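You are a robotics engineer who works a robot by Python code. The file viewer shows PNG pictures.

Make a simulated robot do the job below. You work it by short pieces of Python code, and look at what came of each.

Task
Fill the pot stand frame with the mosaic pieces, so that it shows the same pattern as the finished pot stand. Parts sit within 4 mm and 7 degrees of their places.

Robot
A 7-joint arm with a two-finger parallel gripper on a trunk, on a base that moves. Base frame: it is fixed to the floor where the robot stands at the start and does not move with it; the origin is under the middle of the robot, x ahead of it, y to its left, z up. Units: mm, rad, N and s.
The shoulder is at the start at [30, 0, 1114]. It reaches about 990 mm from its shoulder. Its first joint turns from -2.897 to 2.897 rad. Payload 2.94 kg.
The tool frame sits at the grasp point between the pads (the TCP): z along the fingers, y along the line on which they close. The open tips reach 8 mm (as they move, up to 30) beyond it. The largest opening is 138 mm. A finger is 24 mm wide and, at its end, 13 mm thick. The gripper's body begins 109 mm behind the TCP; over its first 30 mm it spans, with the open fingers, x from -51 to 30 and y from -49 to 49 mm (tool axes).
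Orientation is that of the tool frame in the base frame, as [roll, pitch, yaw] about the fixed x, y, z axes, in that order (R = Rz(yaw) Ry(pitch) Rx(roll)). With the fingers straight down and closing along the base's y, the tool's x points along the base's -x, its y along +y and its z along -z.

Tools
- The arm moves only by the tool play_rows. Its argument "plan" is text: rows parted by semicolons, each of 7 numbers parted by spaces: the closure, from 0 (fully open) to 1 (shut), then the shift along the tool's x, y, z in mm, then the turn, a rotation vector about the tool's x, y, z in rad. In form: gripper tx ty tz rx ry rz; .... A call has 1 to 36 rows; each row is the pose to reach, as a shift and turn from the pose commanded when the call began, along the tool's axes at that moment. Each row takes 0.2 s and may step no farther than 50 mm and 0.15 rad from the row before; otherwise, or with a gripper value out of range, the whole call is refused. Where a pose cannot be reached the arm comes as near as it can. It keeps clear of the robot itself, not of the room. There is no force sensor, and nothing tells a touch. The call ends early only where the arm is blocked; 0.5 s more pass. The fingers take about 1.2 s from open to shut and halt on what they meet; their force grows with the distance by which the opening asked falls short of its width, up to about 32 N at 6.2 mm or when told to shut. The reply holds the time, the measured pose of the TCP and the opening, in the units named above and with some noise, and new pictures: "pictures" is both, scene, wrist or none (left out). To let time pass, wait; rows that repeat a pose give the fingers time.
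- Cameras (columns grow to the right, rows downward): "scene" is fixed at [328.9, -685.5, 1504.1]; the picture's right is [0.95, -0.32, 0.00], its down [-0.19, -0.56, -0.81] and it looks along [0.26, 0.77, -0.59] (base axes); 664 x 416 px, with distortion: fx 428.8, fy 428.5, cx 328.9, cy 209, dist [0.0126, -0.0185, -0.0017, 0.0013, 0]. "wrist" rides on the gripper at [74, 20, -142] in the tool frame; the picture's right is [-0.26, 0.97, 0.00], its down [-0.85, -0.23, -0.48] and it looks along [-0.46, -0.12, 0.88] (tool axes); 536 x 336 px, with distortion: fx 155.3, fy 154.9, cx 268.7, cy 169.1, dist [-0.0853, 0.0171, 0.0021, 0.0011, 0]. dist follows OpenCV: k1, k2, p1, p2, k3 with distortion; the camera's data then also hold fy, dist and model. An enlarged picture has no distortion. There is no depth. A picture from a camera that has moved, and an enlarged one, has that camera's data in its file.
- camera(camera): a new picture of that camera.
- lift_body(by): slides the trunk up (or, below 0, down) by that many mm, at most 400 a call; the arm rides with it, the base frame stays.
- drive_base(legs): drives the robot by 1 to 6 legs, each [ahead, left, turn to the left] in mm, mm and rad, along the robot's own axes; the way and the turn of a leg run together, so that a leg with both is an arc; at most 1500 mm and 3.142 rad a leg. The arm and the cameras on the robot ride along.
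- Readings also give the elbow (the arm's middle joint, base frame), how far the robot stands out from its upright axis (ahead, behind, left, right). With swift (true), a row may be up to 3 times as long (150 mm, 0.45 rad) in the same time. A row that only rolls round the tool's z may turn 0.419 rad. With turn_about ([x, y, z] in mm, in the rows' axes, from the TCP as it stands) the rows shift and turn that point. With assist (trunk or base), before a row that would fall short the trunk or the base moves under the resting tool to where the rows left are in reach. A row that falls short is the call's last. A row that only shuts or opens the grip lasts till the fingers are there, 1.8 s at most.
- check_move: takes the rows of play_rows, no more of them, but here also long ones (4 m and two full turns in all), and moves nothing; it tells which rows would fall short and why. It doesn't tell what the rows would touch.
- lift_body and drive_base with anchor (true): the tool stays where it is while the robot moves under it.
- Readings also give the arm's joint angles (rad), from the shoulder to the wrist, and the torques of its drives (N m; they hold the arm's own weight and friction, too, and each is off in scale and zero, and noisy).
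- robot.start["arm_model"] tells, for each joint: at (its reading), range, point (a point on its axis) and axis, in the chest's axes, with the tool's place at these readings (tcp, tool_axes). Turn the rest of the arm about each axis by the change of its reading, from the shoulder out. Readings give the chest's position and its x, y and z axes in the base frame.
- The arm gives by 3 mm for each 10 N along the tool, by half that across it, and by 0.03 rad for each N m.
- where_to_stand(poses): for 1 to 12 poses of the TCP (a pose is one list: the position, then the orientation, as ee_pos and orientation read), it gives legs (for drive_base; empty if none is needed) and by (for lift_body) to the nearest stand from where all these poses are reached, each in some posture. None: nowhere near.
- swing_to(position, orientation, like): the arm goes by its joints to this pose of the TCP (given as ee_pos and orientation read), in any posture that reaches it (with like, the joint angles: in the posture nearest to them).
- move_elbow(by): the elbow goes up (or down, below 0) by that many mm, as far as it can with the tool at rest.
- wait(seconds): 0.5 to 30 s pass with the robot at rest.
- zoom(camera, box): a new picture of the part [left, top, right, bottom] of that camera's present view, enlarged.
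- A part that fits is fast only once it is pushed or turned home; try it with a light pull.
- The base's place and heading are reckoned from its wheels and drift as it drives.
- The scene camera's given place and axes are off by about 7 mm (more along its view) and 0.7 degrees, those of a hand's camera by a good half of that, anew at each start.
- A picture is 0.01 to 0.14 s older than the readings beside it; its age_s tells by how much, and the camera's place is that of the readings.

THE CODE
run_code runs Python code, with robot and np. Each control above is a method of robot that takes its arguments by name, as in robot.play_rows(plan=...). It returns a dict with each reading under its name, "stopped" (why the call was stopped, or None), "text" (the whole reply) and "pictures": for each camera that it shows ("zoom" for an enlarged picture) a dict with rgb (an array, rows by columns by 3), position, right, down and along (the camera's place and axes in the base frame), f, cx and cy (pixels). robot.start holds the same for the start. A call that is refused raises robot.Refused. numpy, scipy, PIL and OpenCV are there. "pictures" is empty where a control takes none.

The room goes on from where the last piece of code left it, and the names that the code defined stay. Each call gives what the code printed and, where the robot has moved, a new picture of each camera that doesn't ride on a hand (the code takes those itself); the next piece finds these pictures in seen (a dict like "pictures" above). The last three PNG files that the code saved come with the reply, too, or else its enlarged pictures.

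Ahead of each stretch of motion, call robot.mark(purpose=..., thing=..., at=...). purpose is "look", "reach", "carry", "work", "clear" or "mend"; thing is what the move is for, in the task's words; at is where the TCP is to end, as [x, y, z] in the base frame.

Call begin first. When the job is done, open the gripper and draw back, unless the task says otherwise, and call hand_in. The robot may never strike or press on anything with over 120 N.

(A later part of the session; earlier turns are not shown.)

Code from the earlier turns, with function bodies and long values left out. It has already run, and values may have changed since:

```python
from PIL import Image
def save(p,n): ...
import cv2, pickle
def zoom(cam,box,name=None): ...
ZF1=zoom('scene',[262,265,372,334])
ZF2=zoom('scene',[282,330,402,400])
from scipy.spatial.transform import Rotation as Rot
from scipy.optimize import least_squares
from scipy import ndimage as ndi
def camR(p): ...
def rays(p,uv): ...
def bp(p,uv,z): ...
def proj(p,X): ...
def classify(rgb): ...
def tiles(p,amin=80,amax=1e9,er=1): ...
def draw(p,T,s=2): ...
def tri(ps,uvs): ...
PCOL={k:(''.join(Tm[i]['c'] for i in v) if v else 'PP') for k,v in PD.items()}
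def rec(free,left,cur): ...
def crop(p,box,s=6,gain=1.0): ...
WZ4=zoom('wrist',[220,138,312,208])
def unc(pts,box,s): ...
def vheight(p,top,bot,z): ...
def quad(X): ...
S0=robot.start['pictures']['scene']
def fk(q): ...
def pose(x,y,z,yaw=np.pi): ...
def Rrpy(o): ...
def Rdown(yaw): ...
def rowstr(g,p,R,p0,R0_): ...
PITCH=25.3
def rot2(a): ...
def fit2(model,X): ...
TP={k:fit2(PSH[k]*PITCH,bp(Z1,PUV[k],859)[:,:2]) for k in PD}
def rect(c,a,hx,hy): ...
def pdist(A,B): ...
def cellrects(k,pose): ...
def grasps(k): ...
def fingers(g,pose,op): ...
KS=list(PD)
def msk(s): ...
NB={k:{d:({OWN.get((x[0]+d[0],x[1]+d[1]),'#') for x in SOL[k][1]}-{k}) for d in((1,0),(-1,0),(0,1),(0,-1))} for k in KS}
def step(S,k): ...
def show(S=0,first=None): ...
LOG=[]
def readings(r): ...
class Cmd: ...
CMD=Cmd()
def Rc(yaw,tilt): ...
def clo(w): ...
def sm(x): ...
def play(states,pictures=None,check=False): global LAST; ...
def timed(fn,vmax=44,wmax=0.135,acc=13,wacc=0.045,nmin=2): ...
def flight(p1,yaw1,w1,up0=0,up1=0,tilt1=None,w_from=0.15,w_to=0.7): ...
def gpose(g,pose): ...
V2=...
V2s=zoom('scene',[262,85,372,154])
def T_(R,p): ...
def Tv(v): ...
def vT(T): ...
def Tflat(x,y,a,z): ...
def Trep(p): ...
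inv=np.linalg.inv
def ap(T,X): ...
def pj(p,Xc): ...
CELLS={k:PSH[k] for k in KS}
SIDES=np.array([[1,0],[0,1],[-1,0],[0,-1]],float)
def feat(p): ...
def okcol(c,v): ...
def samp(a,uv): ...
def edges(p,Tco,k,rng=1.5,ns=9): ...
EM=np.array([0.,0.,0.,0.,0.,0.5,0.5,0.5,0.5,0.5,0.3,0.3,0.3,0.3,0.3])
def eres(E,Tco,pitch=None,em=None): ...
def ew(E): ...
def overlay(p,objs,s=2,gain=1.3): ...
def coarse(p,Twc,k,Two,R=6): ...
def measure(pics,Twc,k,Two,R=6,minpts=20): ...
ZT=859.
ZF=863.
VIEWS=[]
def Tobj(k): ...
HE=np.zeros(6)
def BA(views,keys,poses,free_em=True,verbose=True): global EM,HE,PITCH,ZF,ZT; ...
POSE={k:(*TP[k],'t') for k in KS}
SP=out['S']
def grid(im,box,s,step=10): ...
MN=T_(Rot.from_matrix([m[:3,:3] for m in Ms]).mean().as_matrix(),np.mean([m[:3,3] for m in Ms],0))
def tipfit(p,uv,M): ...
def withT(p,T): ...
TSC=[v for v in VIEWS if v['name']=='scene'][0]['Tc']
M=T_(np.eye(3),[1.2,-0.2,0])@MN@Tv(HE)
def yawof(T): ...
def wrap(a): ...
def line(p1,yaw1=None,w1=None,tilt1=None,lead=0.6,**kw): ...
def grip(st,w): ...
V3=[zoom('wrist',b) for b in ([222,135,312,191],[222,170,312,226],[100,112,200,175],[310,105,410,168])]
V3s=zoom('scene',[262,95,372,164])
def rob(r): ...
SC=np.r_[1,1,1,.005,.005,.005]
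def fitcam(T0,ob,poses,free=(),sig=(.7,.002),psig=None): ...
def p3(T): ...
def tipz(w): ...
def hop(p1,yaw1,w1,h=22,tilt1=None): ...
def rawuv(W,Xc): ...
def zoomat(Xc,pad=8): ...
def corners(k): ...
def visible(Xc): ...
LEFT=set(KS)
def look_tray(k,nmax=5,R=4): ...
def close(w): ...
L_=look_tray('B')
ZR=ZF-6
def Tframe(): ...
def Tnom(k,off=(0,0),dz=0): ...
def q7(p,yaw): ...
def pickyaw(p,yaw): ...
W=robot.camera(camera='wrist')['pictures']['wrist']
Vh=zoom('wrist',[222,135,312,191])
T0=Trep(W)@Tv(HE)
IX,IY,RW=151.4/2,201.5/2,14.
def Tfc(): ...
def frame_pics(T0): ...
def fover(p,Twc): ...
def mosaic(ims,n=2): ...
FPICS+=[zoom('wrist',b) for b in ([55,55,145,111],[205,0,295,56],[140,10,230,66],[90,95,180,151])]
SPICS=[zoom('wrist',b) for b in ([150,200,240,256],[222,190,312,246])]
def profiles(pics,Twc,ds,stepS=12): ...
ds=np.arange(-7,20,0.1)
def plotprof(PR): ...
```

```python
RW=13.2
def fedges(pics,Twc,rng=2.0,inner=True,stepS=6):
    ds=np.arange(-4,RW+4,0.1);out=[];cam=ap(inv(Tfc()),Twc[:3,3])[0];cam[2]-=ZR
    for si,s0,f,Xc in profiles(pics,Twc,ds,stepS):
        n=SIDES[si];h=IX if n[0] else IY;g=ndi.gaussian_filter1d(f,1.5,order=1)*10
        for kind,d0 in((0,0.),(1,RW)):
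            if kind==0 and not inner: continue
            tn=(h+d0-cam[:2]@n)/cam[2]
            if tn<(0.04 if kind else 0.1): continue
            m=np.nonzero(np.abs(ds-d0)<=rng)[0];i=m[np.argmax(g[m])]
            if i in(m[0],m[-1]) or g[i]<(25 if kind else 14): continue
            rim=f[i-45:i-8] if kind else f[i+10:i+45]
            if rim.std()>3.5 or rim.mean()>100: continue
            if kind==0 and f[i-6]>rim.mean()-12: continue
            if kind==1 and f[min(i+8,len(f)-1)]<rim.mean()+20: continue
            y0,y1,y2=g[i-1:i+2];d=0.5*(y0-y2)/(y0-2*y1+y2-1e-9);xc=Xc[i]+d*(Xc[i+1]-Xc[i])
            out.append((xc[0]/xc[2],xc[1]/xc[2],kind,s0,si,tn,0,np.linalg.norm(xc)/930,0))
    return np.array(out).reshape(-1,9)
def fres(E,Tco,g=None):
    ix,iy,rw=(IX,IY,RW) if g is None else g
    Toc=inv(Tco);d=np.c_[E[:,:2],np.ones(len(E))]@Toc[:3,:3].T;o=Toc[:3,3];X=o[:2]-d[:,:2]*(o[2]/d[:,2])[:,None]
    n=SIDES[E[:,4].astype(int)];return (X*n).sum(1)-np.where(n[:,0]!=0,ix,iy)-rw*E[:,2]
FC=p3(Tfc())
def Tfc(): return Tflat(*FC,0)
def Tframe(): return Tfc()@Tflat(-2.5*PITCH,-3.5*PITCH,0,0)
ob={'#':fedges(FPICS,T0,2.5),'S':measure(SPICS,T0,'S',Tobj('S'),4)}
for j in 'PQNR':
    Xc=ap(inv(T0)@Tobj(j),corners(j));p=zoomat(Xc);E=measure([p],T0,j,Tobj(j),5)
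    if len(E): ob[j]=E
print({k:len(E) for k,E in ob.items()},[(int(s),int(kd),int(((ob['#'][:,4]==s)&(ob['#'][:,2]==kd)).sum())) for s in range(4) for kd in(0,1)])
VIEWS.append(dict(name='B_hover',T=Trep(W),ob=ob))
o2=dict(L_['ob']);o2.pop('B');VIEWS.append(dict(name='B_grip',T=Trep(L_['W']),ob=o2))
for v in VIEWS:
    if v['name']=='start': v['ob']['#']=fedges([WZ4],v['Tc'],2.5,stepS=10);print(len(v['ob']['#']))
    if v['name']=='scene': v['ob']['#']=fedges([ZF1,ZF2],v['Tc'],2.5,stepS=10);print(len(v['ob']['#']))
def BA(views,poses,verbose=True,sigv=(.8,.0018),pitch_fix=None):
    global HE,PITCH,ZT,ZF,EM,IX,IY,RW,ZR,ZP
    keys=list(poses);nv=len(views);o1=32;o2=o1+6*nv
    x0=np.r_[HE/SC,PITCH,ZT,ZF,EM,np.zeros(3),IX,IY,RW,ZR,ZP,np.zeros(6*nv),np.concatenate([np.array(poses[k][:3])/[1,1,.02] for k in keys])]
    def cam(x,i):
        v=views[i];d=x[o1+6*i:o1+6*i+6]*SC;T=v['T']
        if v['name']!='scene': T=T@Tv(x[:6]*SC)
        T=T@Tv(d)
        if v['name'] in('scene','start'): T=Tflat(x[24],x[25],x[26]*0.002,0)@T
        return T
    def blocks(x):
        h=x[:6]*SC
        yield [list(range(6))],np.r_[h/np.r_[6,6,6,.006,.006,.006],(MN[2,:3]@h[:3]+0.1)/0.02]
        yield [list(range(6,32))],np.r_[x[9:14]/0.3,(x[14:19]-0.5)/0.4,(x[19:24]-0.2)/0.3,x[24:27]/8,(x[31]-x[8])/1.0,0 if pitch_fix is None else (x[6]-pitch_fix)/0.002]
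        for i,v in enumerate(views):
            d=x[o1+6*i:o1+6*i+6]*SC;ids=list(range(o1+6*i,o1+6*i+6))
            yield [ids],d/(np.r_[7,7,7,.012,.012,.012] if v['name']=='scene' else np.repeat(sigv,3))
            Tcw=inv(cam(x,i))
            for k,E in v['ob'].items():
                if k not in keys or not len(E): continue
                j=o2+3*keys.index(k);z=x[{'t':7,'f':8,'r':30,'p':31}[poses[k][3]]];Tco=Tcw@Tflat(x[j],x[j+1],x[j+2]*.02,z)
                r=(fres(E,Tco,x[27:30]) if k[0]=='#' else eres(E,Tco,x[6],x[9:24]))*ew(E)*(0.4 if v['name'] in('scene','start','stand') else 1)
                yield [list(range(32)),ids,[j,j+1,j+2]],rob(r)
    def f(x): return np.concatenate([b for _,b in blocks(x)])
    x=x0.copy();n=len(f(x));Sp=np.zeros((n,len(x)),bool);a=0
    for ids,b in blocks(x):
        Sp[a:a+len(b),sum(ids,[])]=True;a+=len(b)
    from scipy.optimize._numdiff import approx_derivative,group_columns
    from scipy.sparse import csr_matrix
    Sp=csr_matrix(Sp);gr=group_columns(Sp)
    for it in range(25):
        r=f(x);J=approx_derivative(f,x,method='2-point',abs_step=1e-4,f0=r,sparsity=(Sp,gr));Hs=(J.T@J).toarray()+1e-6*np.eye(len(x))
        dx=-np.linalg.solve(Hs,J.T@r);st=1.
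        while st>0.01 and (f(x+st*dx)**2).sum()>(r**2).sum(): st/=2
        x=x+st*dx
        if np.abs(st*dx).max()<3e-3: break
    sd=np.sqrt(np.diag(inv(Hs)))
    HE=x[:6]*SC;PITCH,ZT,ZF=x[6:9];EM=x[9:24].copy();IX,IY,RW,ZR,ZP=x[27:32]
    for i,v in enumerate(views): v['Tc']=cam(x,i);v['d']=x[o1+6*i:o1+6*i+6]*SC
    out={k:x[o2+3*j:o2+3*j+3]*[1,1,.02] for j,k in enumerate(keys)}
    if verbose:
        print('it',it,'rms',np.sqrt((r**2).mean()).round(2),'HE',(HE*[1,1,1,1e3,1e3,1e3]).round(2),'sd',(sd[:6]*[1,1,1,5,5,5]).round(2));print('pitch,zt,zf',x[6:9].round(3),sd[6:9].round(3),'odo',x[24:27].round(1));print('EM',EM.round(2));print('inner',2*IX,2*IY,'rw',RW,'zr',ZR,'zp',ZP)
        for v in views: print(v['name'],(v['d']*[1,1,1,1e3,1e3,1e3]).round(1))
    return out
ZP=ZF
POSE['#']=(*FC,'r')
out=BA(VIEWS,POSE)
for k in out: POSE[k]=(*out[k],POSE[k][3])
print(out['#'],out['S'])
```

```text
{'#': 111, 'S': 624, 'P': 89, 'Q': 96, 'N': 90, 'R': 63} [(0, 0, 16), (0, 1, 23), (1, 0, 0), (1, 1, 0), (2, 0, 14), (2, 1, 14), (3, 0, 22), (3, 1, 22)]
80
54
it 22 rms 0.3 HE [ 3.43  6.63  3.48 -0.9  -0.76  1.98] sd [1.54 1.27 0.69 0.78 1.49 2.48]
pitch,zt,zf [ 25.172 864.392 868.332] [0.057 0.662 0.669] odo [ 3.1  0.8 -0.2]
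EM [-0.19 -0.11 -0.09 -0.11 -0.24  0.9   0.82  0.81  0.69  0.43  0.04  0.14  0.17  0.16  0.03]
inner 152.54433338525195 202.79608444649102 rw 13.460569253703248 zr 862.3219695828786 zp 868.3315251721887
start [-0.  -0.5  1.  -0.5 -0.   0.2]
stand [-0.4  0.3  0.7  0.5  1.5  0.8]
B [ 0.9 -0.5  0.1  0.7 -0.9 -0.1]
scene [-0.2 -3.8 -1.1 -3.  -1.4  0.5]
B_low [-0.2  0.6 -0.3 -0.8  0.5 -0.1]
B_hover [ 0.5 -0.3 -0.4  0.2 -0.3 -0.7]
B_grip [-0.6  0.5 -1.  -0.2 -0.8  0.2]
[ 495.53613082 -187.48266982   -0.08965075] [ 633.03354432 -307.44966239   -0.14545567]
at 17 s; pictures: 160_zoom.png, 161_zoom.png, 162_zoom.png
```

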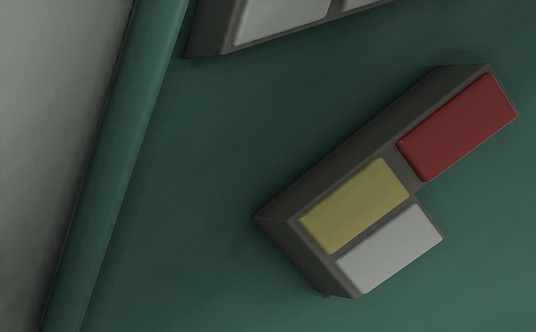

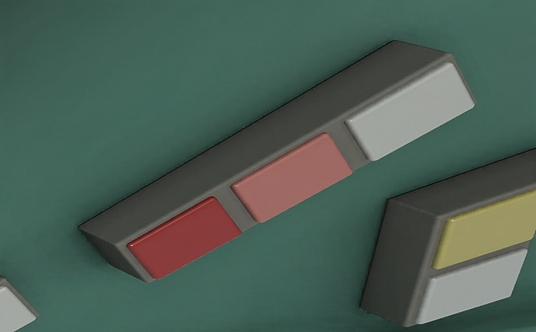

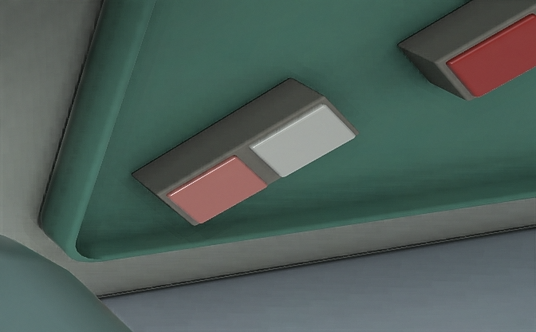

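```python
def VW(n): return [v for v in VIEWS if v['name']==n][0]
def apply_BA(out):
    global SP,FC,TSC,M
    for k in out: POSE[k]=(*out[k],POSE[k][3])
    for k in LEFT: TP[k]=out[k]
    SP=out['S'];FC=out['#'];TSC=VW('scene')['Tc']
    M0=MN@Tv(HE);R=[]
    for pw,Tw_,ps,w,prs in((V2[0],VW('B')['Tc'],V2s,65.9,(((419.7,95),(352.8,211.5)),((441.3,205.5),(377.3,227.3)),((134,280.5),(267.5,256)))),
        (V3[0],VW('B_low')['Tc'],V3s,46.,[(unc([a],[0,0],2)[0],unc([b],[180,130],4)[0]) for a,b in(((739,36),(674,378)),((783,248),(768,444)),((357,357),(463,525)))])):
        X=np.array([ap(M0@inv(Tw_),tri([withT(pw,Tw_),withT(ps,TSC)],[a,b])[0])[0] for a,b in prs])
        R.append([(X[0,0]+(X[1,0]+X[2,0])/2)/2,((X[0,1]+X[1,1])/2+X[2,1])/2,X[:,2].mean()-tipz(w)])
    R=np.array(R);print('tip offsets',R.round(2).tolist())
    M=T_(np.eye(3),-R.mean(0))@M0
apply_BA(out)
Tg=VW('B_grip')['Tc']
_,fr,_,_=fitcam(Tg,{'B':L_['ob']['B']},{'B':Tflat(*out['B2'],ZT)},['B'],sig=(1e-3,1e-6))
TIH0=M@inv(Tg)@fr['B'];print('in hand at grip',ap(TIH0,np.r_[PITCH/2,0,0]).round(2))
def inhand(k,TIH0,pic=None,R=2):
    p=pic or zoomat(ap(inv(M)@TIH0,corners(k)))
    E=measure([p],M,k,TIH0,R);c=np.r_[CELLS[k].mean(0)*PITCH,0];C=T_(np.eye(3),c)
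    def P(x): return TIH0@C@Tv(x*SC)@inv(C)
    s=least_squares(lambda x:np.r_[x*SC/[2,2,.15,.012,.012,.03],rob(eres(E,inv(M)@P(x))*ew(E))],np.zeros(6))
    print('in hand',len(E),'change',(s.x*SC*[1,1,1,1e3,1e3,1e3]).round(2),'rms',np.sqrt((s.fun**2).mean()).round(2))
    return P(s.x),p
TIH,_=inhand('B',TIH0,Vh)
Th=VW('B_hover')['Tc'];Tt=Th@inv(M)
def report(k,Tt,TIH):
    D=inv(Tframe())@Tt@TIH;Nn=inv(Tframe())@Tnom(k);c=np.r_[CELLS[k].mean(0)*PITCH,0]
    d=(ap(D,c)-ap(Nn,c))[0];rv=Rot.from_matrix(D[:3,:3]@Nn[:3,:3].T).as_rotvec()
    print('piece vs place',d.round(2),'rot mrad',(rv*1e3).round(1));return d,rv
report('B',Tt,TIH);print(Tt[:3,3]-CMD.p)
# body size from the held piece
pp=withT(Vh,inv(TIH)@M)
print(bp(pp,unc([(272,180),(756,48),(806,272),(352,385)],[0,0],2),-1).round(2))
Image.fromarray(overlay(Vh,[('B',inv(M)@TIH)])).save('a.png')
```

```text
tip offsets [[-0.81, -0.35, 1.19], [-0.67, -0.31, 0.49]]
in hand at grip [[-0.83 -0.01 22.48]]
in hand 64 change [  0.09   0.17  -0.01 -12.5    0.75   2.64] rms 0.26
piece vs place [-0.9   1.26 11.22] rot mrad [ -0.6 -10.7  -0.3]
[ 2.52921852  0.25468405 -1.72168093]
[[-11.7   11.73  -1.  ]
 [ 37.19  12.12  -1.  ]
 [ 37.04 -11.89  -1.  ]
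 [-11.28 -11.94  -1.  ]]
at 17 s; pictures: a.png
```

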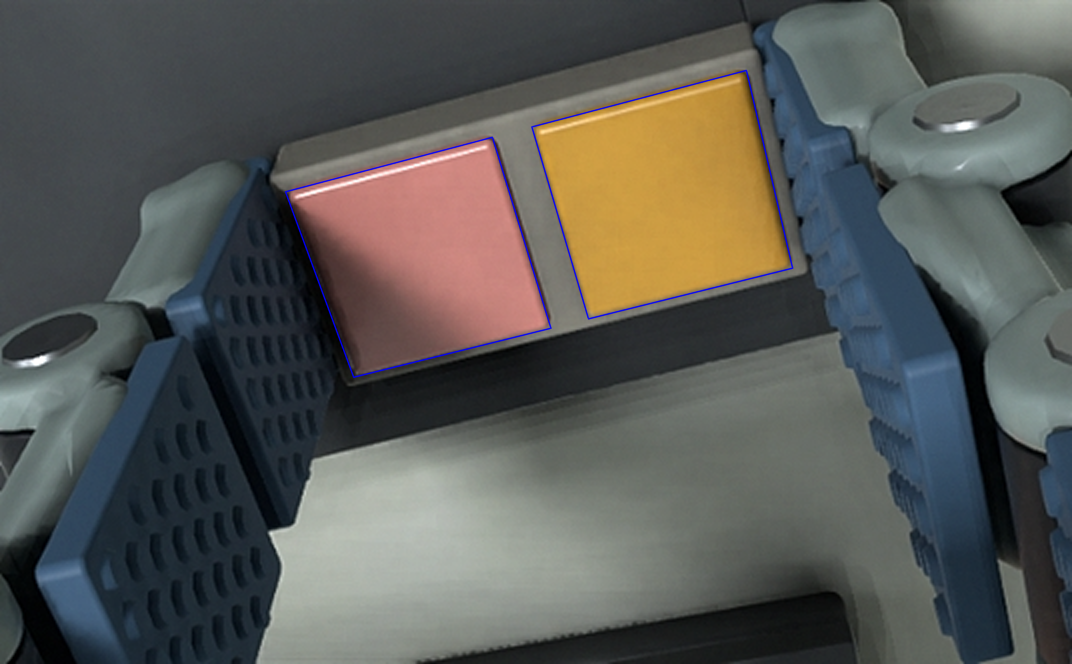

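```python
from scipy.optimize import linprog
GAP=1.1
ORDER=list('BILNOPFQRMCEDJKHAG')
def plan_offsets(order,fixed={},lim=1.8,gmin=0.35,verbose=True):
    res={k:np.zeros(2) for k in KS};ts=[]
    for ax in(0,1):
        d=(1,0) if ax==0 else(0,1);dn=(-d[0],-d[1]);rg=((IX-3*PITCH) if ax==0 else (IY-4*PITCH))+GAP/2
        two=[]
        for n_,k in enumerate(order):
            if k in fixed: continue
            hi=[j for j in NB[k][d] if j=='#' or j in order[:n_]];lo=[j for j in NB[k][dn] if j=='#' or j in order[:n_]]
            if hi and lo: two.append((k,hi,lo))
        nv=18*2+1+len(two);A=[];b=[];ix={k:i for i,k in enumerate(KS)}
        def gapv(lo,hi):
            v=np.zeros(nv);c=rg if '#' in(lo,hi) else GAP
            if hi!='#': v[ix[hi]]+=1
            if lo!='#': v[ix[lo]]-=1
            return v,c
        for k in KS:
            for j in NB[k][d]:
                if k in fixed and (j in fixed or j=='#'): continue
                v,c=gapv(k,j);A.append(-v);b.append(c-gmin)
            if '#' in NB[k][dn] and k not in fixed: v,c=gapv('#',k);A.append(-v);b.append(c-gmin)
            for s in(1,-1): v=np.zeros(nv);v[ix[k]]=s;v[18+ix[k]]=-1;A.append(v);b.append(0)
        for q,(k,hi,lo) in enumerate(two):
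            for h in hi:
                for l in lo:
                    v1,c1=gapv(k,h);v2,c2=gapv(l,k);v=-(v1+v2);v[37+q]=2;A.append(v);b.append(c1+c2)
            v=np.zeros(nv);v[36]=1;v[37+q]=-1;A.append(v);b.append(0)
        c=np.zeros(nv);c[36]=-10;c[18:36]=0.05;c[37:]=[-(3 if k in 'CAG' else 1) for k,_,_ in two]
        bd=[((fixed[k][ax],)*2 if k in fixed else(-lim,lim)) for k in KS]+[(0,None)]*18+[(0,2)]*(1+len(two))
        s=linprog(c,np.array(A),np.array(b),bounds=bd)
        if not s.success: print('LP failed',ax);return None
        for k in KS: res[k][ax]=s.x[ix[k]]
        if verbose: print('xy'[ax],{k:round(float(s.x[37+q]),2) for q,(k,_,_) in enumerate(two)})
    return res
OFF=plan_offsets(ORDER);print({k:OFF[k].round(1).tolist() for k in ORDER})
for first in (['B','C'],['B','N','M'],['B','I','L','O','E']):
    print(first);show(0,first)
```

```text
x {'Q': 2.0, 'R': 2.0, 'M': 1.39, 'C': 1.76, 'D': 1.39, 'J': 1.39, 'H': 1.39, 'A': 1.58, 'G': 1.58}
y {'F': 1.28, 'C': 2.0, 'E': 1.28, 'K': 1.83, 'A': 1.28, 'G': 2.0}
{'B': [-0.0, 0.9], 'I': [-1.1, 0.9], 'L': [-0.4, -0.0], 'N': [0.8, -0.1], 'O': [0.4, -0.2], 'P': [-1.0, 0.2], 'F': [-1.0, -0.0], 'Q': [0.8, -0.1], 'R': [-0.4, -0.6], 'M': [1.0, -0.9], 'C': [1.0, -0.0], 'E': [0.4, 0.2], 'D': [-0.0, 0.9], 'J': [-1.0, 1.7], 'K': [-1.0, -0.1], 'H': [-0.0, -0.6], 'A': [-0.0, -0.0], 'G': [-0.0, -0.0]}
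['B', 'C']
B 0.0 ax 0 w 50 [12.6  0. ]  0 rim 51
C 1.9 ax 1 w 24 [-2.5  0. ]  0 rim 34
I 10.2 ax 1 w 24 [22.8  0. ] DROP 1 rim 142
L 0.9 ax 0 w 75 [25.3  2.5]  0 rim 82
M 0.8 ax 0 w 50 [12.6  2.6]  0 rim 25
N 2.2 ax 1 w 24 [27.8  0. ]  2 rim 50
O 1.1 ax 0 w 50 [12.6  2.5]  0 rim 6
E 2.6 ax 1 w 24 [-2.5  0. ]  1 rim 44
D 2.2 ax 0 w 50 [12.6 -2.5]  1 rim 94
Q 2.9 ax 1 w 24 [-2.5  0. ]  1 rim 59
F 1.0 ax 1 w 24 [25.3  0. ]  1 rim 65
J 2.9 ax 1 w 24 [-2.5  0. ]  1 rim 14
G 1.6 ax 1 w 24 [-2.5  0. ]  0 rim 42
K 2.2 ax 1 w 50 [27.8 12.6]  1 rim 6
H 1.1 ax 0 w 50 [12.6 -2.5]  0 rim 122
P 10.0 ax 1 w 24 [25.3  0. ] DROP 1 rim 37
R 7.2 ax 1 w 24 [10.1  0. ] DROP 1 rim 6
A 9.9 ax 0 w 24 [25.3 27.8] DROP 2 rim 29
['B', 'N', 'M']
B 0.0 ax 0 w 50 [12.6  0. ]  0 rim 51
N 0.0 ax 1 w 24 [25.3  0. ]  0 rim 51
M 1.2 ax 0 w 50 [12.6 -2.5]  0 rim 30
I 0.9 ax 0 w 75 [25.3 -2.5]  0 rim 100
C 12.9 ax 1 w 24 [-2.5  0. ] DROP 2 rim 34
L 0.9 ax 0 w 75 [25.3  2.5]  0 rim 82
O 1.1 ax 0 w 50 [12.6  2.5]  0 rim 6
E 2.6 ax 1 w 24 [-2.5  0. ]  1 rim 44
D 2.2 ax 0 w 50 [12.6 -2.5]  1 rim 94
Q 2.9 ax 1 w 24 [-2.5  0. ]  1 rim 59
F 1.0 ax 1 w 24 [25.3  0. ]  1 rim 65
J 2.9 ax 1 w 24 [-2.5  0. ]  1 rim 14
G 1.6 ax 1 w 24 [-2.5  0. ]  0 rim 42
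K 2.2 ax 1 w 50 [27.8 12.6]  1 rim 6
H 1.1 ax 0 w 50 [12.6 -2.5]  0 rim 122
P 10.0 ax 1 w 24 [25.3  0. ] DROP 1 rim 37
R 7.2 ax 1 w 24 [10.1  0. ] DROP 1 rim 6
A 9.9 ax 0 w 24 [25.3 27.8] DROP 2 rim 29
['B', 'I', 'L', 'O', 'E']
B 0.0 ax 0 w 50 [12.6  0. ]  0 rim 51
I 0.9 ax 0 w 75 [25.3 -2.5]  0 rim 100
L 0.9 ax 0 w 75 [25.3  2.5]  0 rim 82
O 1.1 ax 0 w 50 [12.6  2.5]  0 rim 6
E 2.6 ax 1 w 24 [-2.5  0. ]  1 rim 44
N 0.0 ax 1 w 24 [25.3  0. ]  0 rim 51
P 0.5 ax 1 w 24 [25.3  0. ]  0 rim 37
F 1.9 ax 0 w 75 [25.3  2.5]  1 rim 33
Q 1.8 ax 1 w 50 [22.7 12.6]  1 rim 41
R 2.6 ax 1 w 24 [-2.5  0. ]  1 rim 14
M 2.2 ax 0 w 50 [12.6 -2.5]  1 rim 30
C 12.9 ax 1 w 24 [-2.5  0. ] DROP 2 rim 34
D 2.2 ax 0 w 50 [12.6 -2.5]  1 rim 94
J 2.9 ax 1 w 24 [-2.5  0. ]  1 rim 14
K 1.8 ax 1 w 50 [22.7 12.6]  1 rim 6
H 2.6 ax 1 w 24 [27.8  0. ]  1 rim 139
A 9.9 ax 0 w 24 [25.3 27.8] DROP 2 rim 29
G 8.0 ax 0 w 50 [12.6  0. ] DROP 2 rim 13
at 17 s; pictures: none, as the robot has not moved
```

```python
def cmd_for(k,Tt,TIH,off,dz,dyaw=0.):
    """commanded TCP position and yaw that bring the held piece to its place + off"""
    c=np.r_[CELLS[k].mean(0)*PITCH,0];cur=Tt@TIH;des=Tnom(k,off,dz+ZP-ZF)
    a=wrap(yawof(des)-yawof(cur))+dyaw;Rz=Rot.from_rotvec([0,0,a]).as_matrix()
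    pt=ap(des,c)[0]-Rz@(ap(cur,c)[0]-Tt[:3,3])
    return CMD.p+pt-Tt[:3,3],CMD.yaw+a
def look_frame(k=None,TIH0=None,R=3,quiet=False):
    W=robot.camera(camera='wrist')['pictures']['wrist'];T0=Trep(W)@Tv(HE);ob={};poses={'S':Tobj('S')};pics=[]
    FP_=frame_pics(T0);pics+=FP_
    Xs=ap(inv(T0)@poses['S'],np.c_[CELLS['S']*PITCH,np.zeros(48)]);SPs=[]
    for blk in([(0,0),(1,2)],[(0,3),(1,5)],[(0,5),(2,7)],[(3,0),(5,3)],[(3,4),(5,7)]):
        (i0,j0),(i1,j1)=blk;X=np.array([[i*PITCH,j*PITCH,0] for i in(i0-.5,i1+.5) for j in(j0-.5,j1+.5)]);Xc=ap(inv(T0)@poses['S'],X)
        if visible(Xc): SPs.append(zoomat(Xc,3))
    PP={}
    for j in PLACED:
        poses[j]=Tflat(*PLACED[j],ZP);Xc=ap(inv(T0)@poses[j],corners(j))
        if visible(Xc): PP[j]=zoomat(Xc)
    T=T0
    for it in range(2):
        ob={'#':fedges(FP_,T,2.5 if it==0 else 0.8)}
        E=measure(SPs,T,'S',poses['S'],R if it==0 else 0,30)
        if len(E): ob['S']=E
        for j,p in PP.items():
            E=measure([p],T,j,poses[j],R if it==0 else 0)
            if len(E): ob[j]=E
        poses['#']=Tflat(*FC,ZR)
        T,fr,d,rms=fitcam2(T0,ob,poses,{j:(0.25 if j=='#' else 0.4) for j in ob if j!='S'});poses.update(fr)
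    mv={j:(p3(fr[j])-(FC if j=='#' else PLACED[j]))*[1,1,1e3] for j in fr}
    Tt=T@inv(M);LOG[-1]['vis']=Tt
    if not quiet:
        print('frame look',{j:len(E) for j,E in ob.items()},'d',(d*[1,1,1,1e3,1e3,1e3]).round(1),'rms',round(rms,2),'moved',{j:v.round(2).tolist() for j,v in mv.items() if np.abs(v*[1,1,.03]).max()>0.2})
        print(' tool',Tt[:3,3].round(2),'-cmd',(Tt[:3,3]-CMD.p).round(2),'rot',(Rot.from_matrix(Tt[:3,:3]@Rc(CMD.yaw,CMD.tilt).T).as_rotvec()*1e3).round(1))
    o=dict(T=T,Tt=Tt,ob=ob,W=W,fr=fr,PP=PP,FP=FP_)
    if k:
        o['TIH'],o['pic']=inhand(k,TIH0);o['d'],o['rv']=report(k,Tt,o['TIH'])
    return o
def fitcam2(T0,ob,poses,psig,sig=(1.0,.002)):
    free=list(psig);cen={k:T_(np.eye(3),np.r_[CELLS[k].mean(0)*PITCH if k!='#' else [0,0],0]) for k in free}
    def P(x,k):
        if k in psig: j=6+3*free.index(k);return poses[k]@cen[k]@Tflat(x[j],x[j+1],x[j+2]*(.02 if k!='#' else .005),0)@inv(cen[k])
        return poses[k]
    def f(x):
        Tcw=inv(T0@Tv(x[:6]*SC))
        return np.concatenate([x[:3]/sig[0],x[3:6]*.005/sig[1]]+[rob(x[6+3*i:9+3*i]/psig[k]) for i,k in enumerate(free)]+[rob((fres if k=='#' else eres)(E,Tcw@P(x,k))*ew(E)*(0.6 if k=='S' else 1)) for k,E in ob.items() if len(E)])
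    s=least_squares(f,np.zeros(6+3*len(free)));x=s.x
    return T0@Tv(x[:6]*SC),{k:P(x,k) for k in free},x[:6]*SC,np.sqrt((s.fun**2).mean())
def inhand(k,TIH0,pic=None,R=2):
    p=pic or zoomat(ap(inv(M)@TIH0,corners(k)))
    E=measure([p],M,k,TIH0,R);c=np.r_[CELLS[k].mean(0)*PITCH,0];C=T_(np.eye(3),c)
    def P(x): return TIH0@C@Tv(x*SC)@inv(C)
    s=least_squares(lambda x:np.r_[rob(x*SC/[2,2,.1,.003,.003,.03]),rob(eres(E,inv(M)@P(x))*ew(E))],np.zeros(6))
    print('in hand',len(E),'change',(s.x*SC*[1,1,1,1e3,1e3,1e3]).round(2),'rms',np.sqrt((s.fun**2).mean()).round(2))
    return P(s.x),p
PLACED={}
H=look_frame('B',TIH0)
def S_(p,y,w=None): return (np.array(p),y,CMD.tilt.copy(),CMD.w if w is None else w)
st=[S_(*cmd_for('B',H['Tt'],H['TIH'],o,z)) for o,z in(((-0.8,-0.2),9.5),((-0.7,-0.7),6),((-0.6,-0.6),2.8),((-0.1,0.0),0.8),((0.3,0.6),0.1))]
robot.mark(purpose='carry',thing='pink-orange mosaic piece',at=st[-1][0].tolist())
r=play(st)
H2=look_frame('B',TIH0)
Image.fromarray(overlay(H2['pic'],[('B',inv(M)@H2['TIH'])],2,1.6)).save('a.png')
Vs=zoom('scene',[300,255,410,324]);Image.fromarray(crop(Vs,[150,120,450,320],4,1.6)).save('b.png')
```

```text
frame look {'#': 102, 'S': 1019} d [ 0.7 -0.1 -0.3  0.7 -1.3 -0.8] rms 0.32 moved {}
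 tool [ 563.7  -116.64  901.98] -cmd [ 2.68  0.24 -1.78] rot [ 1.4  1.9 -0.8]
in hand 64 change [ 0.05  0.13  0.03 -6.44  0.23  2.95] rms 0.36
piece vs place [-0.73  1.21 11.2 ] rot mrad [-0.9 -3.9 -0.3]
[5 rows] t=18.3 cmd=[ 562.  -117.6  892.7] err=[ 0.5 -1.2 -0.1] rot(mrad)=[ 1. -0. -0.] w=49.8/46.1 q=[0.955, 0.75, 0.342, 1.536, -0.295, 0.908, -0.424] chest=[115.8, 249.7, 1114.4]
frame look {'#': 73, 'S': 822} d [ 0.6 -0.1  0.2 -0.3 -1.1  0.1] rms 0.31 moved {}
 tool [ 564.24 -118.12  891.78] -cmd [ 2.26 -0.53 -0.88] rot [ 1.4  2.4 -1.7]
in hand 62 change [ 0.05  0.12  0.03 -5.08  0.14  2.57] rms 0.35
piece vs place [-0.06 -0.21  1.  ] rot mrad [-0.8 -2.  -1.2]
at 18 s; pictures: scene, a.png, b.png
```

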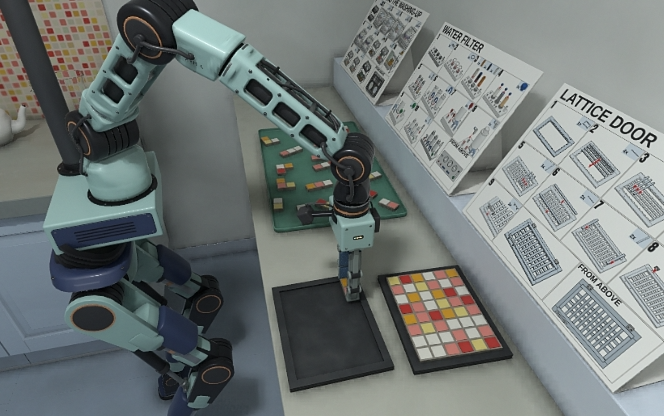

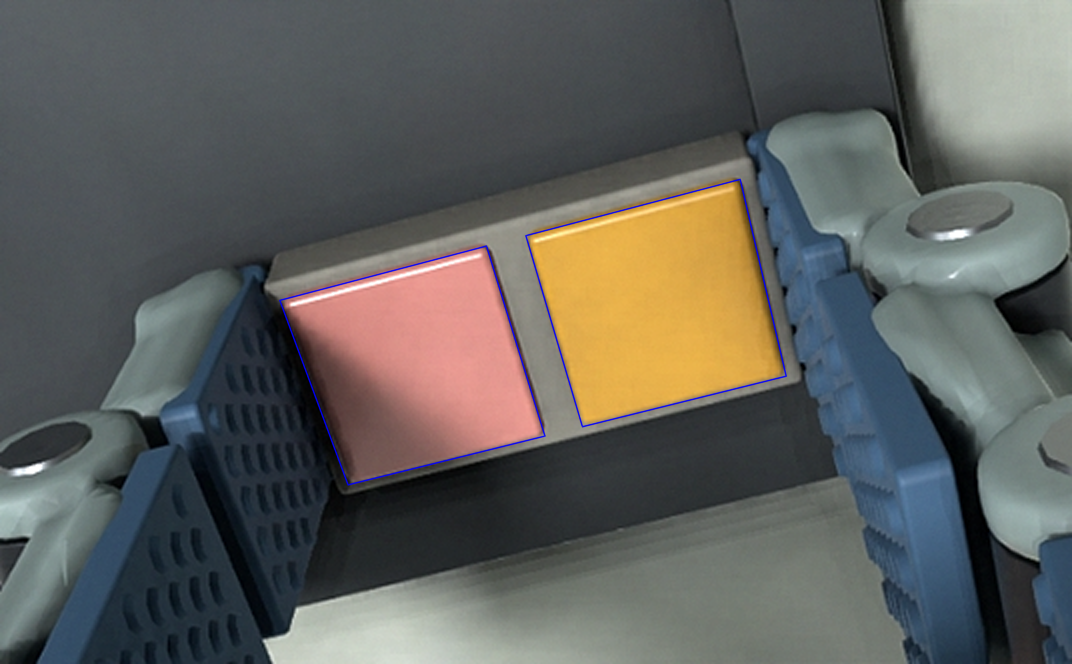

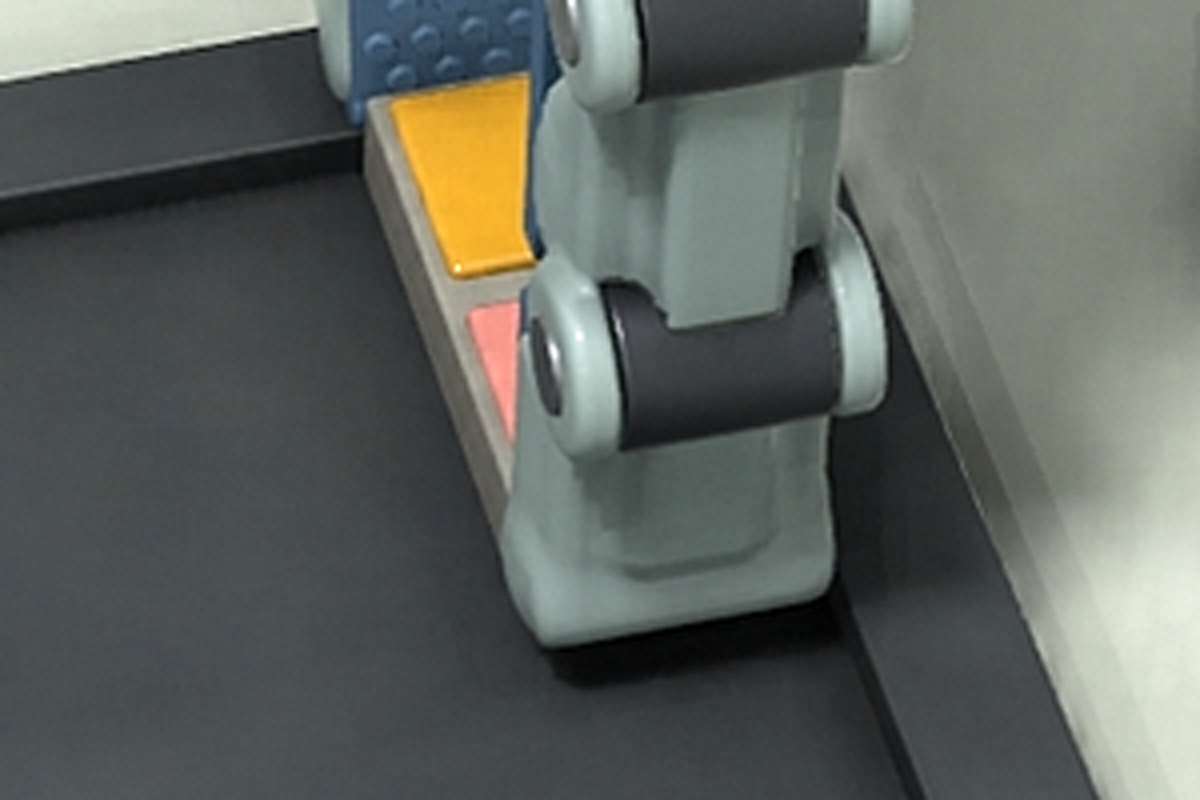

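```python
st=[S_(*cmd_for('B',H2['Tt'],H2['TIH'],(0.3,0.6),-0.1))]
r=play(st)
H3=look_frame('B',TIH0)
print([ (l['t'],l['joint torques']) for l in LOG[-3:]])
```

```text
[1 rows] t=18.7 cmd=[ 562.4 -116.8  891.6] err=[ 1.  -0.9  0.2] rot(mrad)=[ 0. -2. -2.] w=49.8/46.1 q=[0.953, 0.75, 0.342, 1.538, -0.295, 0.904, -0.422] chest=[115.8, 249.9, 1114.4]
frame look {'#': 74, 'S': 835} d [-0.1  1.2 -0.5  0.7 -1.3  1.8] rms 0.31 moved {}
 tool [ 564.68 -117.22  891.43] -cmd [ 2.26 -0.41 -0.13] rot [ 0.6  0.8 -2.9]
in hand 63 change [ 0.05  0.12  0.03 -5.78  0.18  3.11] rms 0.36
piece vs place [0.33 0.7  0.65] rot mrad [-1.5 -4.4 -0.7]
[(16.8, [-0.02, -18.14, 2.41, -6.3, -0.04, -0.06, 0.03]), (18.3, [0.33, -18.29, 2.59, -6.25, 0.02, -0.08, -0.01]), (18.7, [0.5, -16.97, 2.75, -6.33, 0.12, 0.2, -0.07])]
at 19 s; pictures: scene, 198_zoom.png, 199_zoom.png, 200_zoom.png
```

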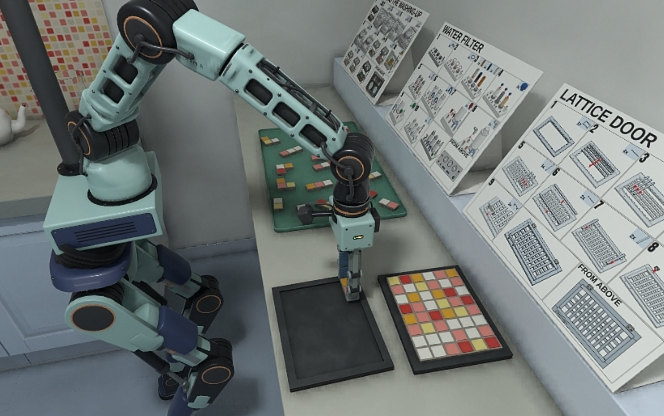

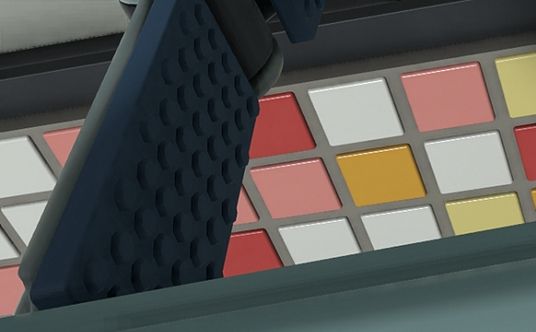

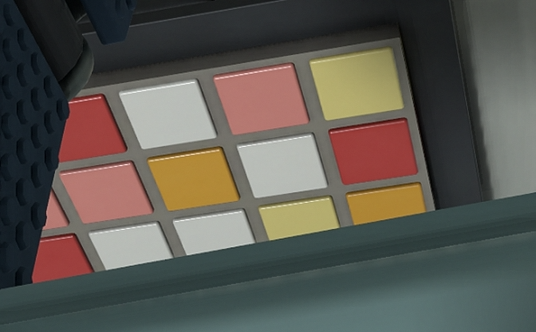

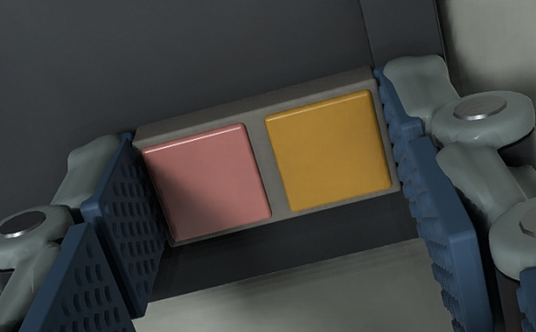

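```python
def G_(ax,n,c): return dict(ax=ax,n=n,w=n*PITCH-GAP,c=np.array(c,float))
P_=PITCH
GP={'B':G_(0,2,(P_/2,0)),'I':G_(0,3,(P_,-2.5)),'L':G_(0,3,(P_,2.5)),'N':G_(1,1,(P_,0)),'O':G_(0,2,(P_/2,3)),'P':G_(1,1,(P_,0)),'F':G_(0,3,(P_,2.5)),'Q':G_(1,2,(P_-2.5,P_/2)),'R':G_(1,1,(-2.5,0)),'M':G_(0,2,(P_/2,-2.5)),'C':G_(1,1,(-2.5,0)),'E':G_(1,1,(-2.5,0)),'D':G_(0,2,(P_/2,-2.5)),'J':G_(1,1,(-2.5,0)),'K':G_(1,2,(P_-2.5,P_/2)),'H':G_(1,1,(P_+2.5,0)),'A':G_(0,1,(P_,P_+2.5)),'G':G_(1,1,(P_/2,0))}
def yawplan(order,y0):
    best={y0:(0,[])}
    for k in order:
        c,y=gpose(GP[k],TP[k]);c2,y2=gpose(GP[k],p3(Tnom(k)));nb={}
        for n in range(-3,5):
            ya=y+n*np.pi
            if abs(q7(c,ya))>2.6 or (c[0]>735 and np.cos(ya)>0.25): continue
            for m in(-1,0,1):
                yb=ya+wrap(y2-y)+2*np.pi*m
                if abs(q7(c2,yb))>2.6: continue
                cost,pth=min(((v[0]+abs(ya-yp)+abs(yb-ya)+(1.2 if np.cos(yb)>0.7 else 0),v[1]) for yp,v in best.items()),key=lambda t:t[0])
                if yb not in nb or cost<nb[yb][0]: nb[yb]=(cost,pth+[(k,ya,yb)])
        best=nb
    return {k:(a,b) for k,a,b in min(best.values(),key=lambda t:t[0])[1]}
YP=yawplan(ORDER[1:],CMD.yaw);print({k:np.degrees(v).round().tolist() for k,v in YP.items()})
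for l in LOG:
    print(l['cp'].round(0),round(np.degrees(l['cy'])),(np.array(l['ee_pos'])-l['cp']).round(1),(l['vis'][:3,3]-l['cp']).round(1) if 'vis' in l else '')
for n,i in(('B',0),('B_low',1),('B_grip',3)): print(n,((VW(n)['Tc']@inv(M))[:3,3]-LOG[i]['cp']).round(2))
```

```text
{'I': [278.0, 175.0], 'L': [93.0, 175.0], 'N': [124.0, 85.0], 'O': [168.0, -5.0], 'P': [87.0, 175.0], 'F': [109.0, 265.0], 'Q': [128.0, 175.0], 'R': [124.0, 85.0], 'M': [192.0, 85.0], 'C': [171.0, 175.0], 'E': [185.0, 175.0], 'D': [142.0, 175.0], 'J': [84.0, 85.0], 'K': [82.0, 85.0], 'H': [169.0, 265.0], 'A': [188.0, -5.0], 'G': [206.0, 265.0]}
[700. 572. 930.] 103 [ 3.1 -0.4  0.1] 
[704. 569. 890.] 103 [ 0.8 -1.2  1.1] 
[628. 585. 887.] 103 [ 0.4 -0.5 -0.3] [ 2.3 -2.   1.5]
[628. 585. 887.] 103 [ 0.5 -0.5 -0.2] [ 2.4 -2.   1.5]
[ 561. -117.  904.] 175 [ 2.3 -0.7 -1.2] [ 2.7  0.2 -1.8]
[ 562. -118.  893.] 175 [ 0.5 -1.2 -0.1] [ 2.3 -0.5 -0.9]
[ 562. -117.  892.] 175 [ 1.  -0.9  0.2] [ 2.3 -0.4 -0.1]
B [ 2.98 -0.94 -1.59]
B_low [ 3.07 -2.46 -0.8 ]
B_grip [ 2.36 -1.43 -0.56]
at 19 s; pictures: none, as the robot has not moved
```

```python
NAME={'R':'red','P':'pink','O':'orange','Y':'yellow','W':'white'}
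def nm(k): return '-'.join(NAME[c] for c in PCOL[k])+' mosaic piece'
OFFS=np.array([2.5,-1.0,-0.8]);DEPTH=5.3
def flight(p1,yaw1,w1,up0=80,up1=80,tilt1=None):
    p0,y0,t0,w0=CMD.p.copy(),CMD.yaw,CMD.tilt.copy(),CMD.w;p1=np.array(p1,float);t1=np.zeros(3) if tilt1 is None else np.array(tilt1)
    def fn(s):
        u=np.clip((s-0.02)/0.98,0,1);h=u**3*(10-15*u+6*u*u)
        z=p0[2]*(1-s)**3+3*(p0[2]+up0)*s*(1-s)**2+3*(p1[2]+up1)*s*s*(1-s)+p1[2]*s**3
        return (np.r_[(p0+(p1-p0)*h)[:2],z],y0+(yaw1-y0)*h,t0+(t1-t0)*h,w1 if h>0.25 else w0)
    return timed(fn)
def release_and_reach(prev,k,extra=11,hover=16,tilt=None,rel=7):
    g=GP[k];c,y=gpose(g,TP[k]);y=YP[k][0]+wrap(y-YP[k][0]+np.pi/2)%np.pi-np.pi/2;wo=g['w']+extra
    tz=Rc(y,np.zeros(3) if tilt is None else tilt)[:,2]
    p1=np.r_[c,ZT+hover]-tz*tipz(wo)-OFFS
    if prev:
        robot.mark(purpose='clear',thing=nm(prev),at=CMD.p.tolist())
        close(GP[prev]['w']+rel)
        PLACED[prev]=HELDPOSE
        after=look_frame(quiet=True);PLACED[prev]=p3(after['fr'][prev]);AFTER[prev]=after
        print('released',prev,'shift',((PLACED[prev]-HELDPOSE)*[1,1,1e3]).round(2));status()
    st=flight(p1,y,wo,85,60,tilt)
    ck=play(st,check=True)
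    if 'every row' not in ck: print(ck);return None
    robot.mark(purpose='reach',thing=nm(k),at=p1.tolist())
    play(st);L=look_tray(k);TP[k]=p3(L['Tp'])
    print('grip centre in tool',ap(inv(L['Tt'])@L['Tp'],np.r_[g['c'],0]).round(2))
    Image.fromarray(overlay(L['pics'][k],[(k,inv(L['T'])@L['Tp'])],2,1.4)).save('a.png')
    return L
def offs(k):
    c=np.r_[CELLS[k].mean(0)*PITCH,0];T=Tflat(*PLACED[k],0);Nn=Tnom(k)
    return np.r_[(ap(inv(Tframe())@T,c)-ap(inv(Tframe())@Nn,c))[0,:2],np.degrees(wrap(yawof(T)-yawof(Nn)))]
def status(): print('placed',{k:offs(k).round(2).tolist() for k in PLACED})
AFTER={}
HELDPOSE=p3(H3['Tt']@H3['TIH'])
ZP=ZF+0.3
L_=release_and_reach('B','I')
a=AFTER['B'];E=a['ob']['B'];Tb=a['fr']['B']
s=least_squares(lambda v:rob(eres(E,inv(a['T'])@Tb@Tflat(v[0],v[1],v[2]*.02,v[3]))*ew(E)),np.zeros(4));print('free z',s.x, ZP)
Image.fromarray(overlay(a['PP']['B'],[('B',inv(a['T'])@Tb)],2,1.6)).save('b.png')
```

```text
[1 rows] t=19.3 cmd=[ 562.4 -116.8  891.6] err=[ 0.5 -0.8  0.1] rot(mrad)=[ 2. -2. -2.] w=55.9/56.2 q=[0.955, 0.75, 0.342, 1.539, -0.295, 0.904, -0.424] chest=[115.8, 249.8, 1114.4]
released B shift [-0.43  0.08 -0.17]
placed {'B': [-0.11, 0.75, -0.05]}
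[19 rows] t=23.5 cmd=[673.9 367.9 904.8] err=[-1.6  1.2  1.3] rot(mrad)=[ 4. -0. -5.] w=84.8/85.4 q=[0.3, 0.813, 0.773, 1.6, -0.644, 0.997, -1.031] chest=[115.8, 249.8, 1114.9]
tray look {'I': 108, 'L': 97, 'H': 64, 'M': 108, 'K': 108} d [-3.4  0.3 -1.1  1.1  0.4  1.3] rms 0.54 moved [-0.133 -0.094  0.005]
 tool [674.18 368.11 903.92] -cmd [ 0.28  0.22 -0.91] rot [ 2.   3.1 -5. ]
grip centre in tool [[ 1.54 -2.02 39.52]]
free z [-0.00653493 -0.02558623  0.00070559 -0.06303631] 868.6315251721317
at 24 s; pictures: scene, a.png, b.png
```

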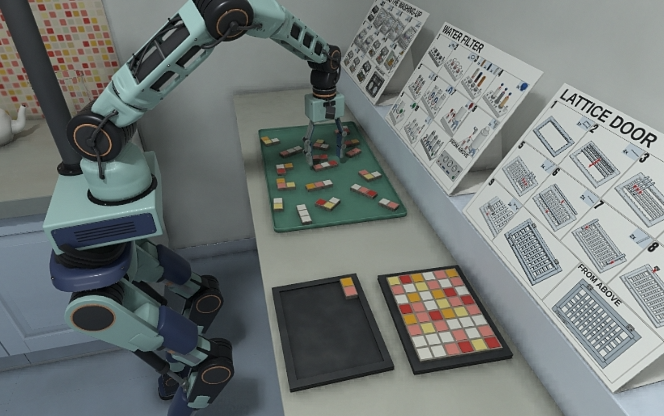

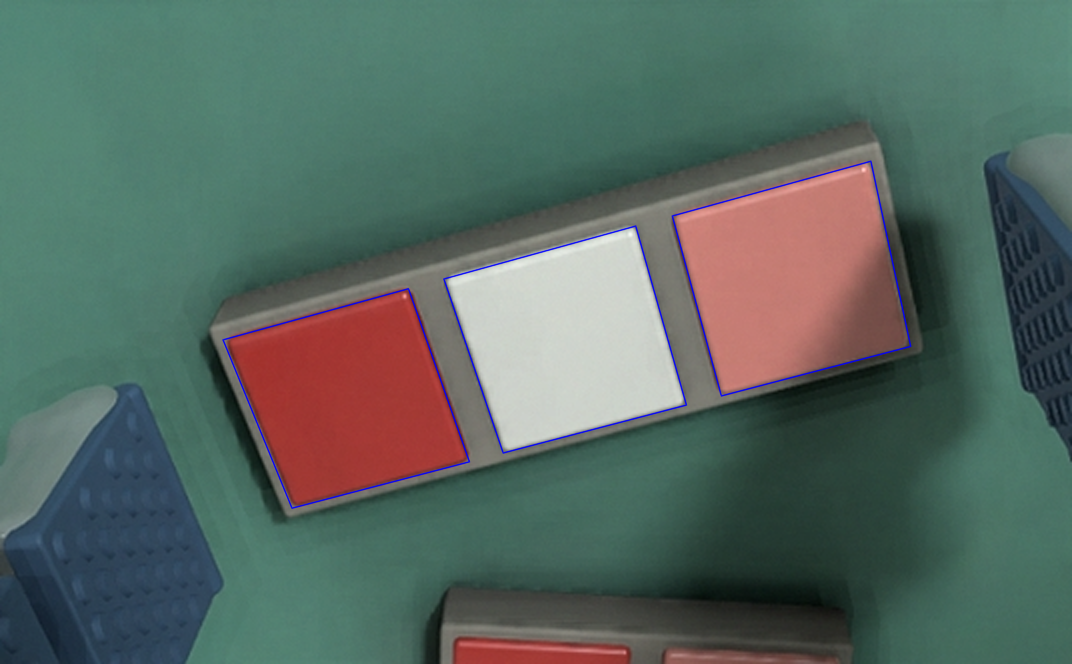

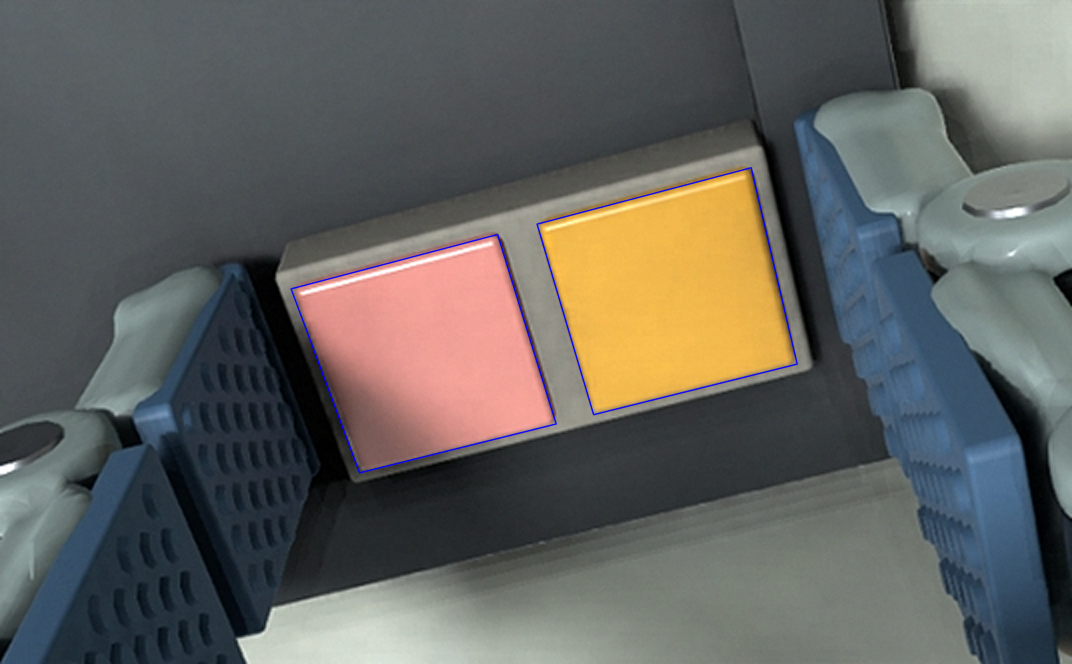

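```python
def addview(name,L,suffix={}):
    VIEWS.append(dict(name=name,T=Trep(L['W']),ob={suffix.get(k,k):E for k,E in L['ob'].items()}))
addview('I_hover',L_);addview('B_rel',AFTER['B'],{'B':'Bp'});POSE['Bp']=(*PLACED['B'],'p')
out=BA(VIEWS,POSE,sigv=(1.0,.002));apply_BA(out);PLACED['B']=out['Bp'];status()
L_=look_tray('I');TP['I']=p3(L_['Tp'])
def descend(k,L,zbias=-0.6,wo=None):
    g=GP[k];c,y=gpose(g,TP[k]);Tt=L['Tt'];a=wrap(2*(y-yawof(Tt)))/2
    tz=Tt[:3,2];des=np.r_[c,ZT-DEPTH+zbias]-tz*tipz(g['w'])
    p1=CMD.p+des-Tt[:3,3]
    robot.mark(purpose='reach',thing=nm(k),at=p1.tolist())
    play(line(p1,CMD.yaw+a,wo,acc=7));L=look_tray(k);TP[k]=p3(L['Tp'])
    gc=ap(inv(L['Tt'])@L['Tp'],np.r_[g['c'],0])[0];print('grip centre in tool',gc.round(2),'depth',round(tipz(g['w'])-gc[2],2))
    Image.fromarray(overlay(L['pics'][k],[(k,inv(L['T'])@L['Tp'])],2,1.4)).save('a.png')
    L['scene']=scenezoom(L['Tt'][:3,3]-[0,0,20],'b.png')
    return L
def scenezoom(X,name,s=2,gain=1.4):
    u=rawuv(S0,ap(inv(TSC),X))[0];p=zoom('scene',[int(u[0]-55),int(u[1]-34),int(u[0]+55),int(u[1]+35)])
    Image.fromarray(crop(p,[182,107,482,307],4,gain)).save(name);return p
L_=descend('I',L_)
```

```text
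it 12 rms 0.33 HE [ 1.98  6.33  3.32 -0.74 -0.25  1.3 ] sd [0.64 0.57 0.31 0.74 1.02 1.51]
pitch,zt,zf [ 25.194 863.962 867.894] [0.037 0.507 0.509] odo [ 2.7  1.1 -0. ]
EM [-0.16 -0.09 -0.1  -0.11 -0.2   0.83  0.82  0.81  0.79  0.39  0.09  0.16  0.19  0.16  0.07]
inner 152.64782411986266 203.06458159368387 rw 13.48947336454673 zr 861.9298537666376 zp 868.2722311732265
start [ 0.  -0.6  1.2 -0.8 -0.1  0.1]
stand [ 0.1 -0.5  0.5  0.2  1.5  0.4]
B [ 0.8 -0.4  0.4  0.4 -0.9 -0.7]
scene [ 0.2 -3.  -2.6 -3.1 -2.1  0.1]
B_low [-0.4  0.6  0.1 -1.1  0.7 -0.6]
B_hover [ 1.  -0.5 -0.3  0.4 -0.3 -1.2]
B_grip [-0.9  0.7 -0.6 -0.3 -0.6 -0.3]
I_hover [-0.9  0.1 -1.   0.2  0.3  0.9]
B_rel [ 0.3  0.9 -0.3  0.9 -0.6  1.5]
tip offsets [[-0.13, -1.59, 1.33], [-0.0, -1.55, 0.64]]
placed {'B': [-0.12, 0.7, -0.06]}
tray look {'I': 108, 'L': 97, 'M': 108, 'H': 65, 'K': 108} d [-0.9  0.2 -0.9  0.7  0.8  0.9] rms 0.44 moved [-0.039 -0.075  0.001]
 tool [672.98 367.99 903.57] -cmd [-0.93  0.1  -1.27] rot [ 2.5  3.2 -4.4]
[4 rows] t=24.6 cmd=[676.1 366.6 884.8] err=[ 0.6 -0.3  1.5] rot(mrad)=[ 3. -0.  4.] w=84.8/85.4 q=[0.29, 0.85, 0.752, 1.6, -0.668, 0.965, -1.038] chest=[115.8, 249.9, 1114.9]
tray look {'I': 108, 'L': 96, 'M': 108, 'H': 59, 'K': 108} d [-0.2  0.2 -0.6  0.1  2.8  1.3] rms 0.47 moved [ 0.048 -0.004 -0.   ]
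 tool [675.42 366.45 882.91] -cmd [-0.64 -0.17 -1.89] rot [2.2 3.9 2.1]
grip centre in tool [-0.31  0.2  18.94] depth 6.52
at 25 s; pictures: scene, a.png, b.png
```

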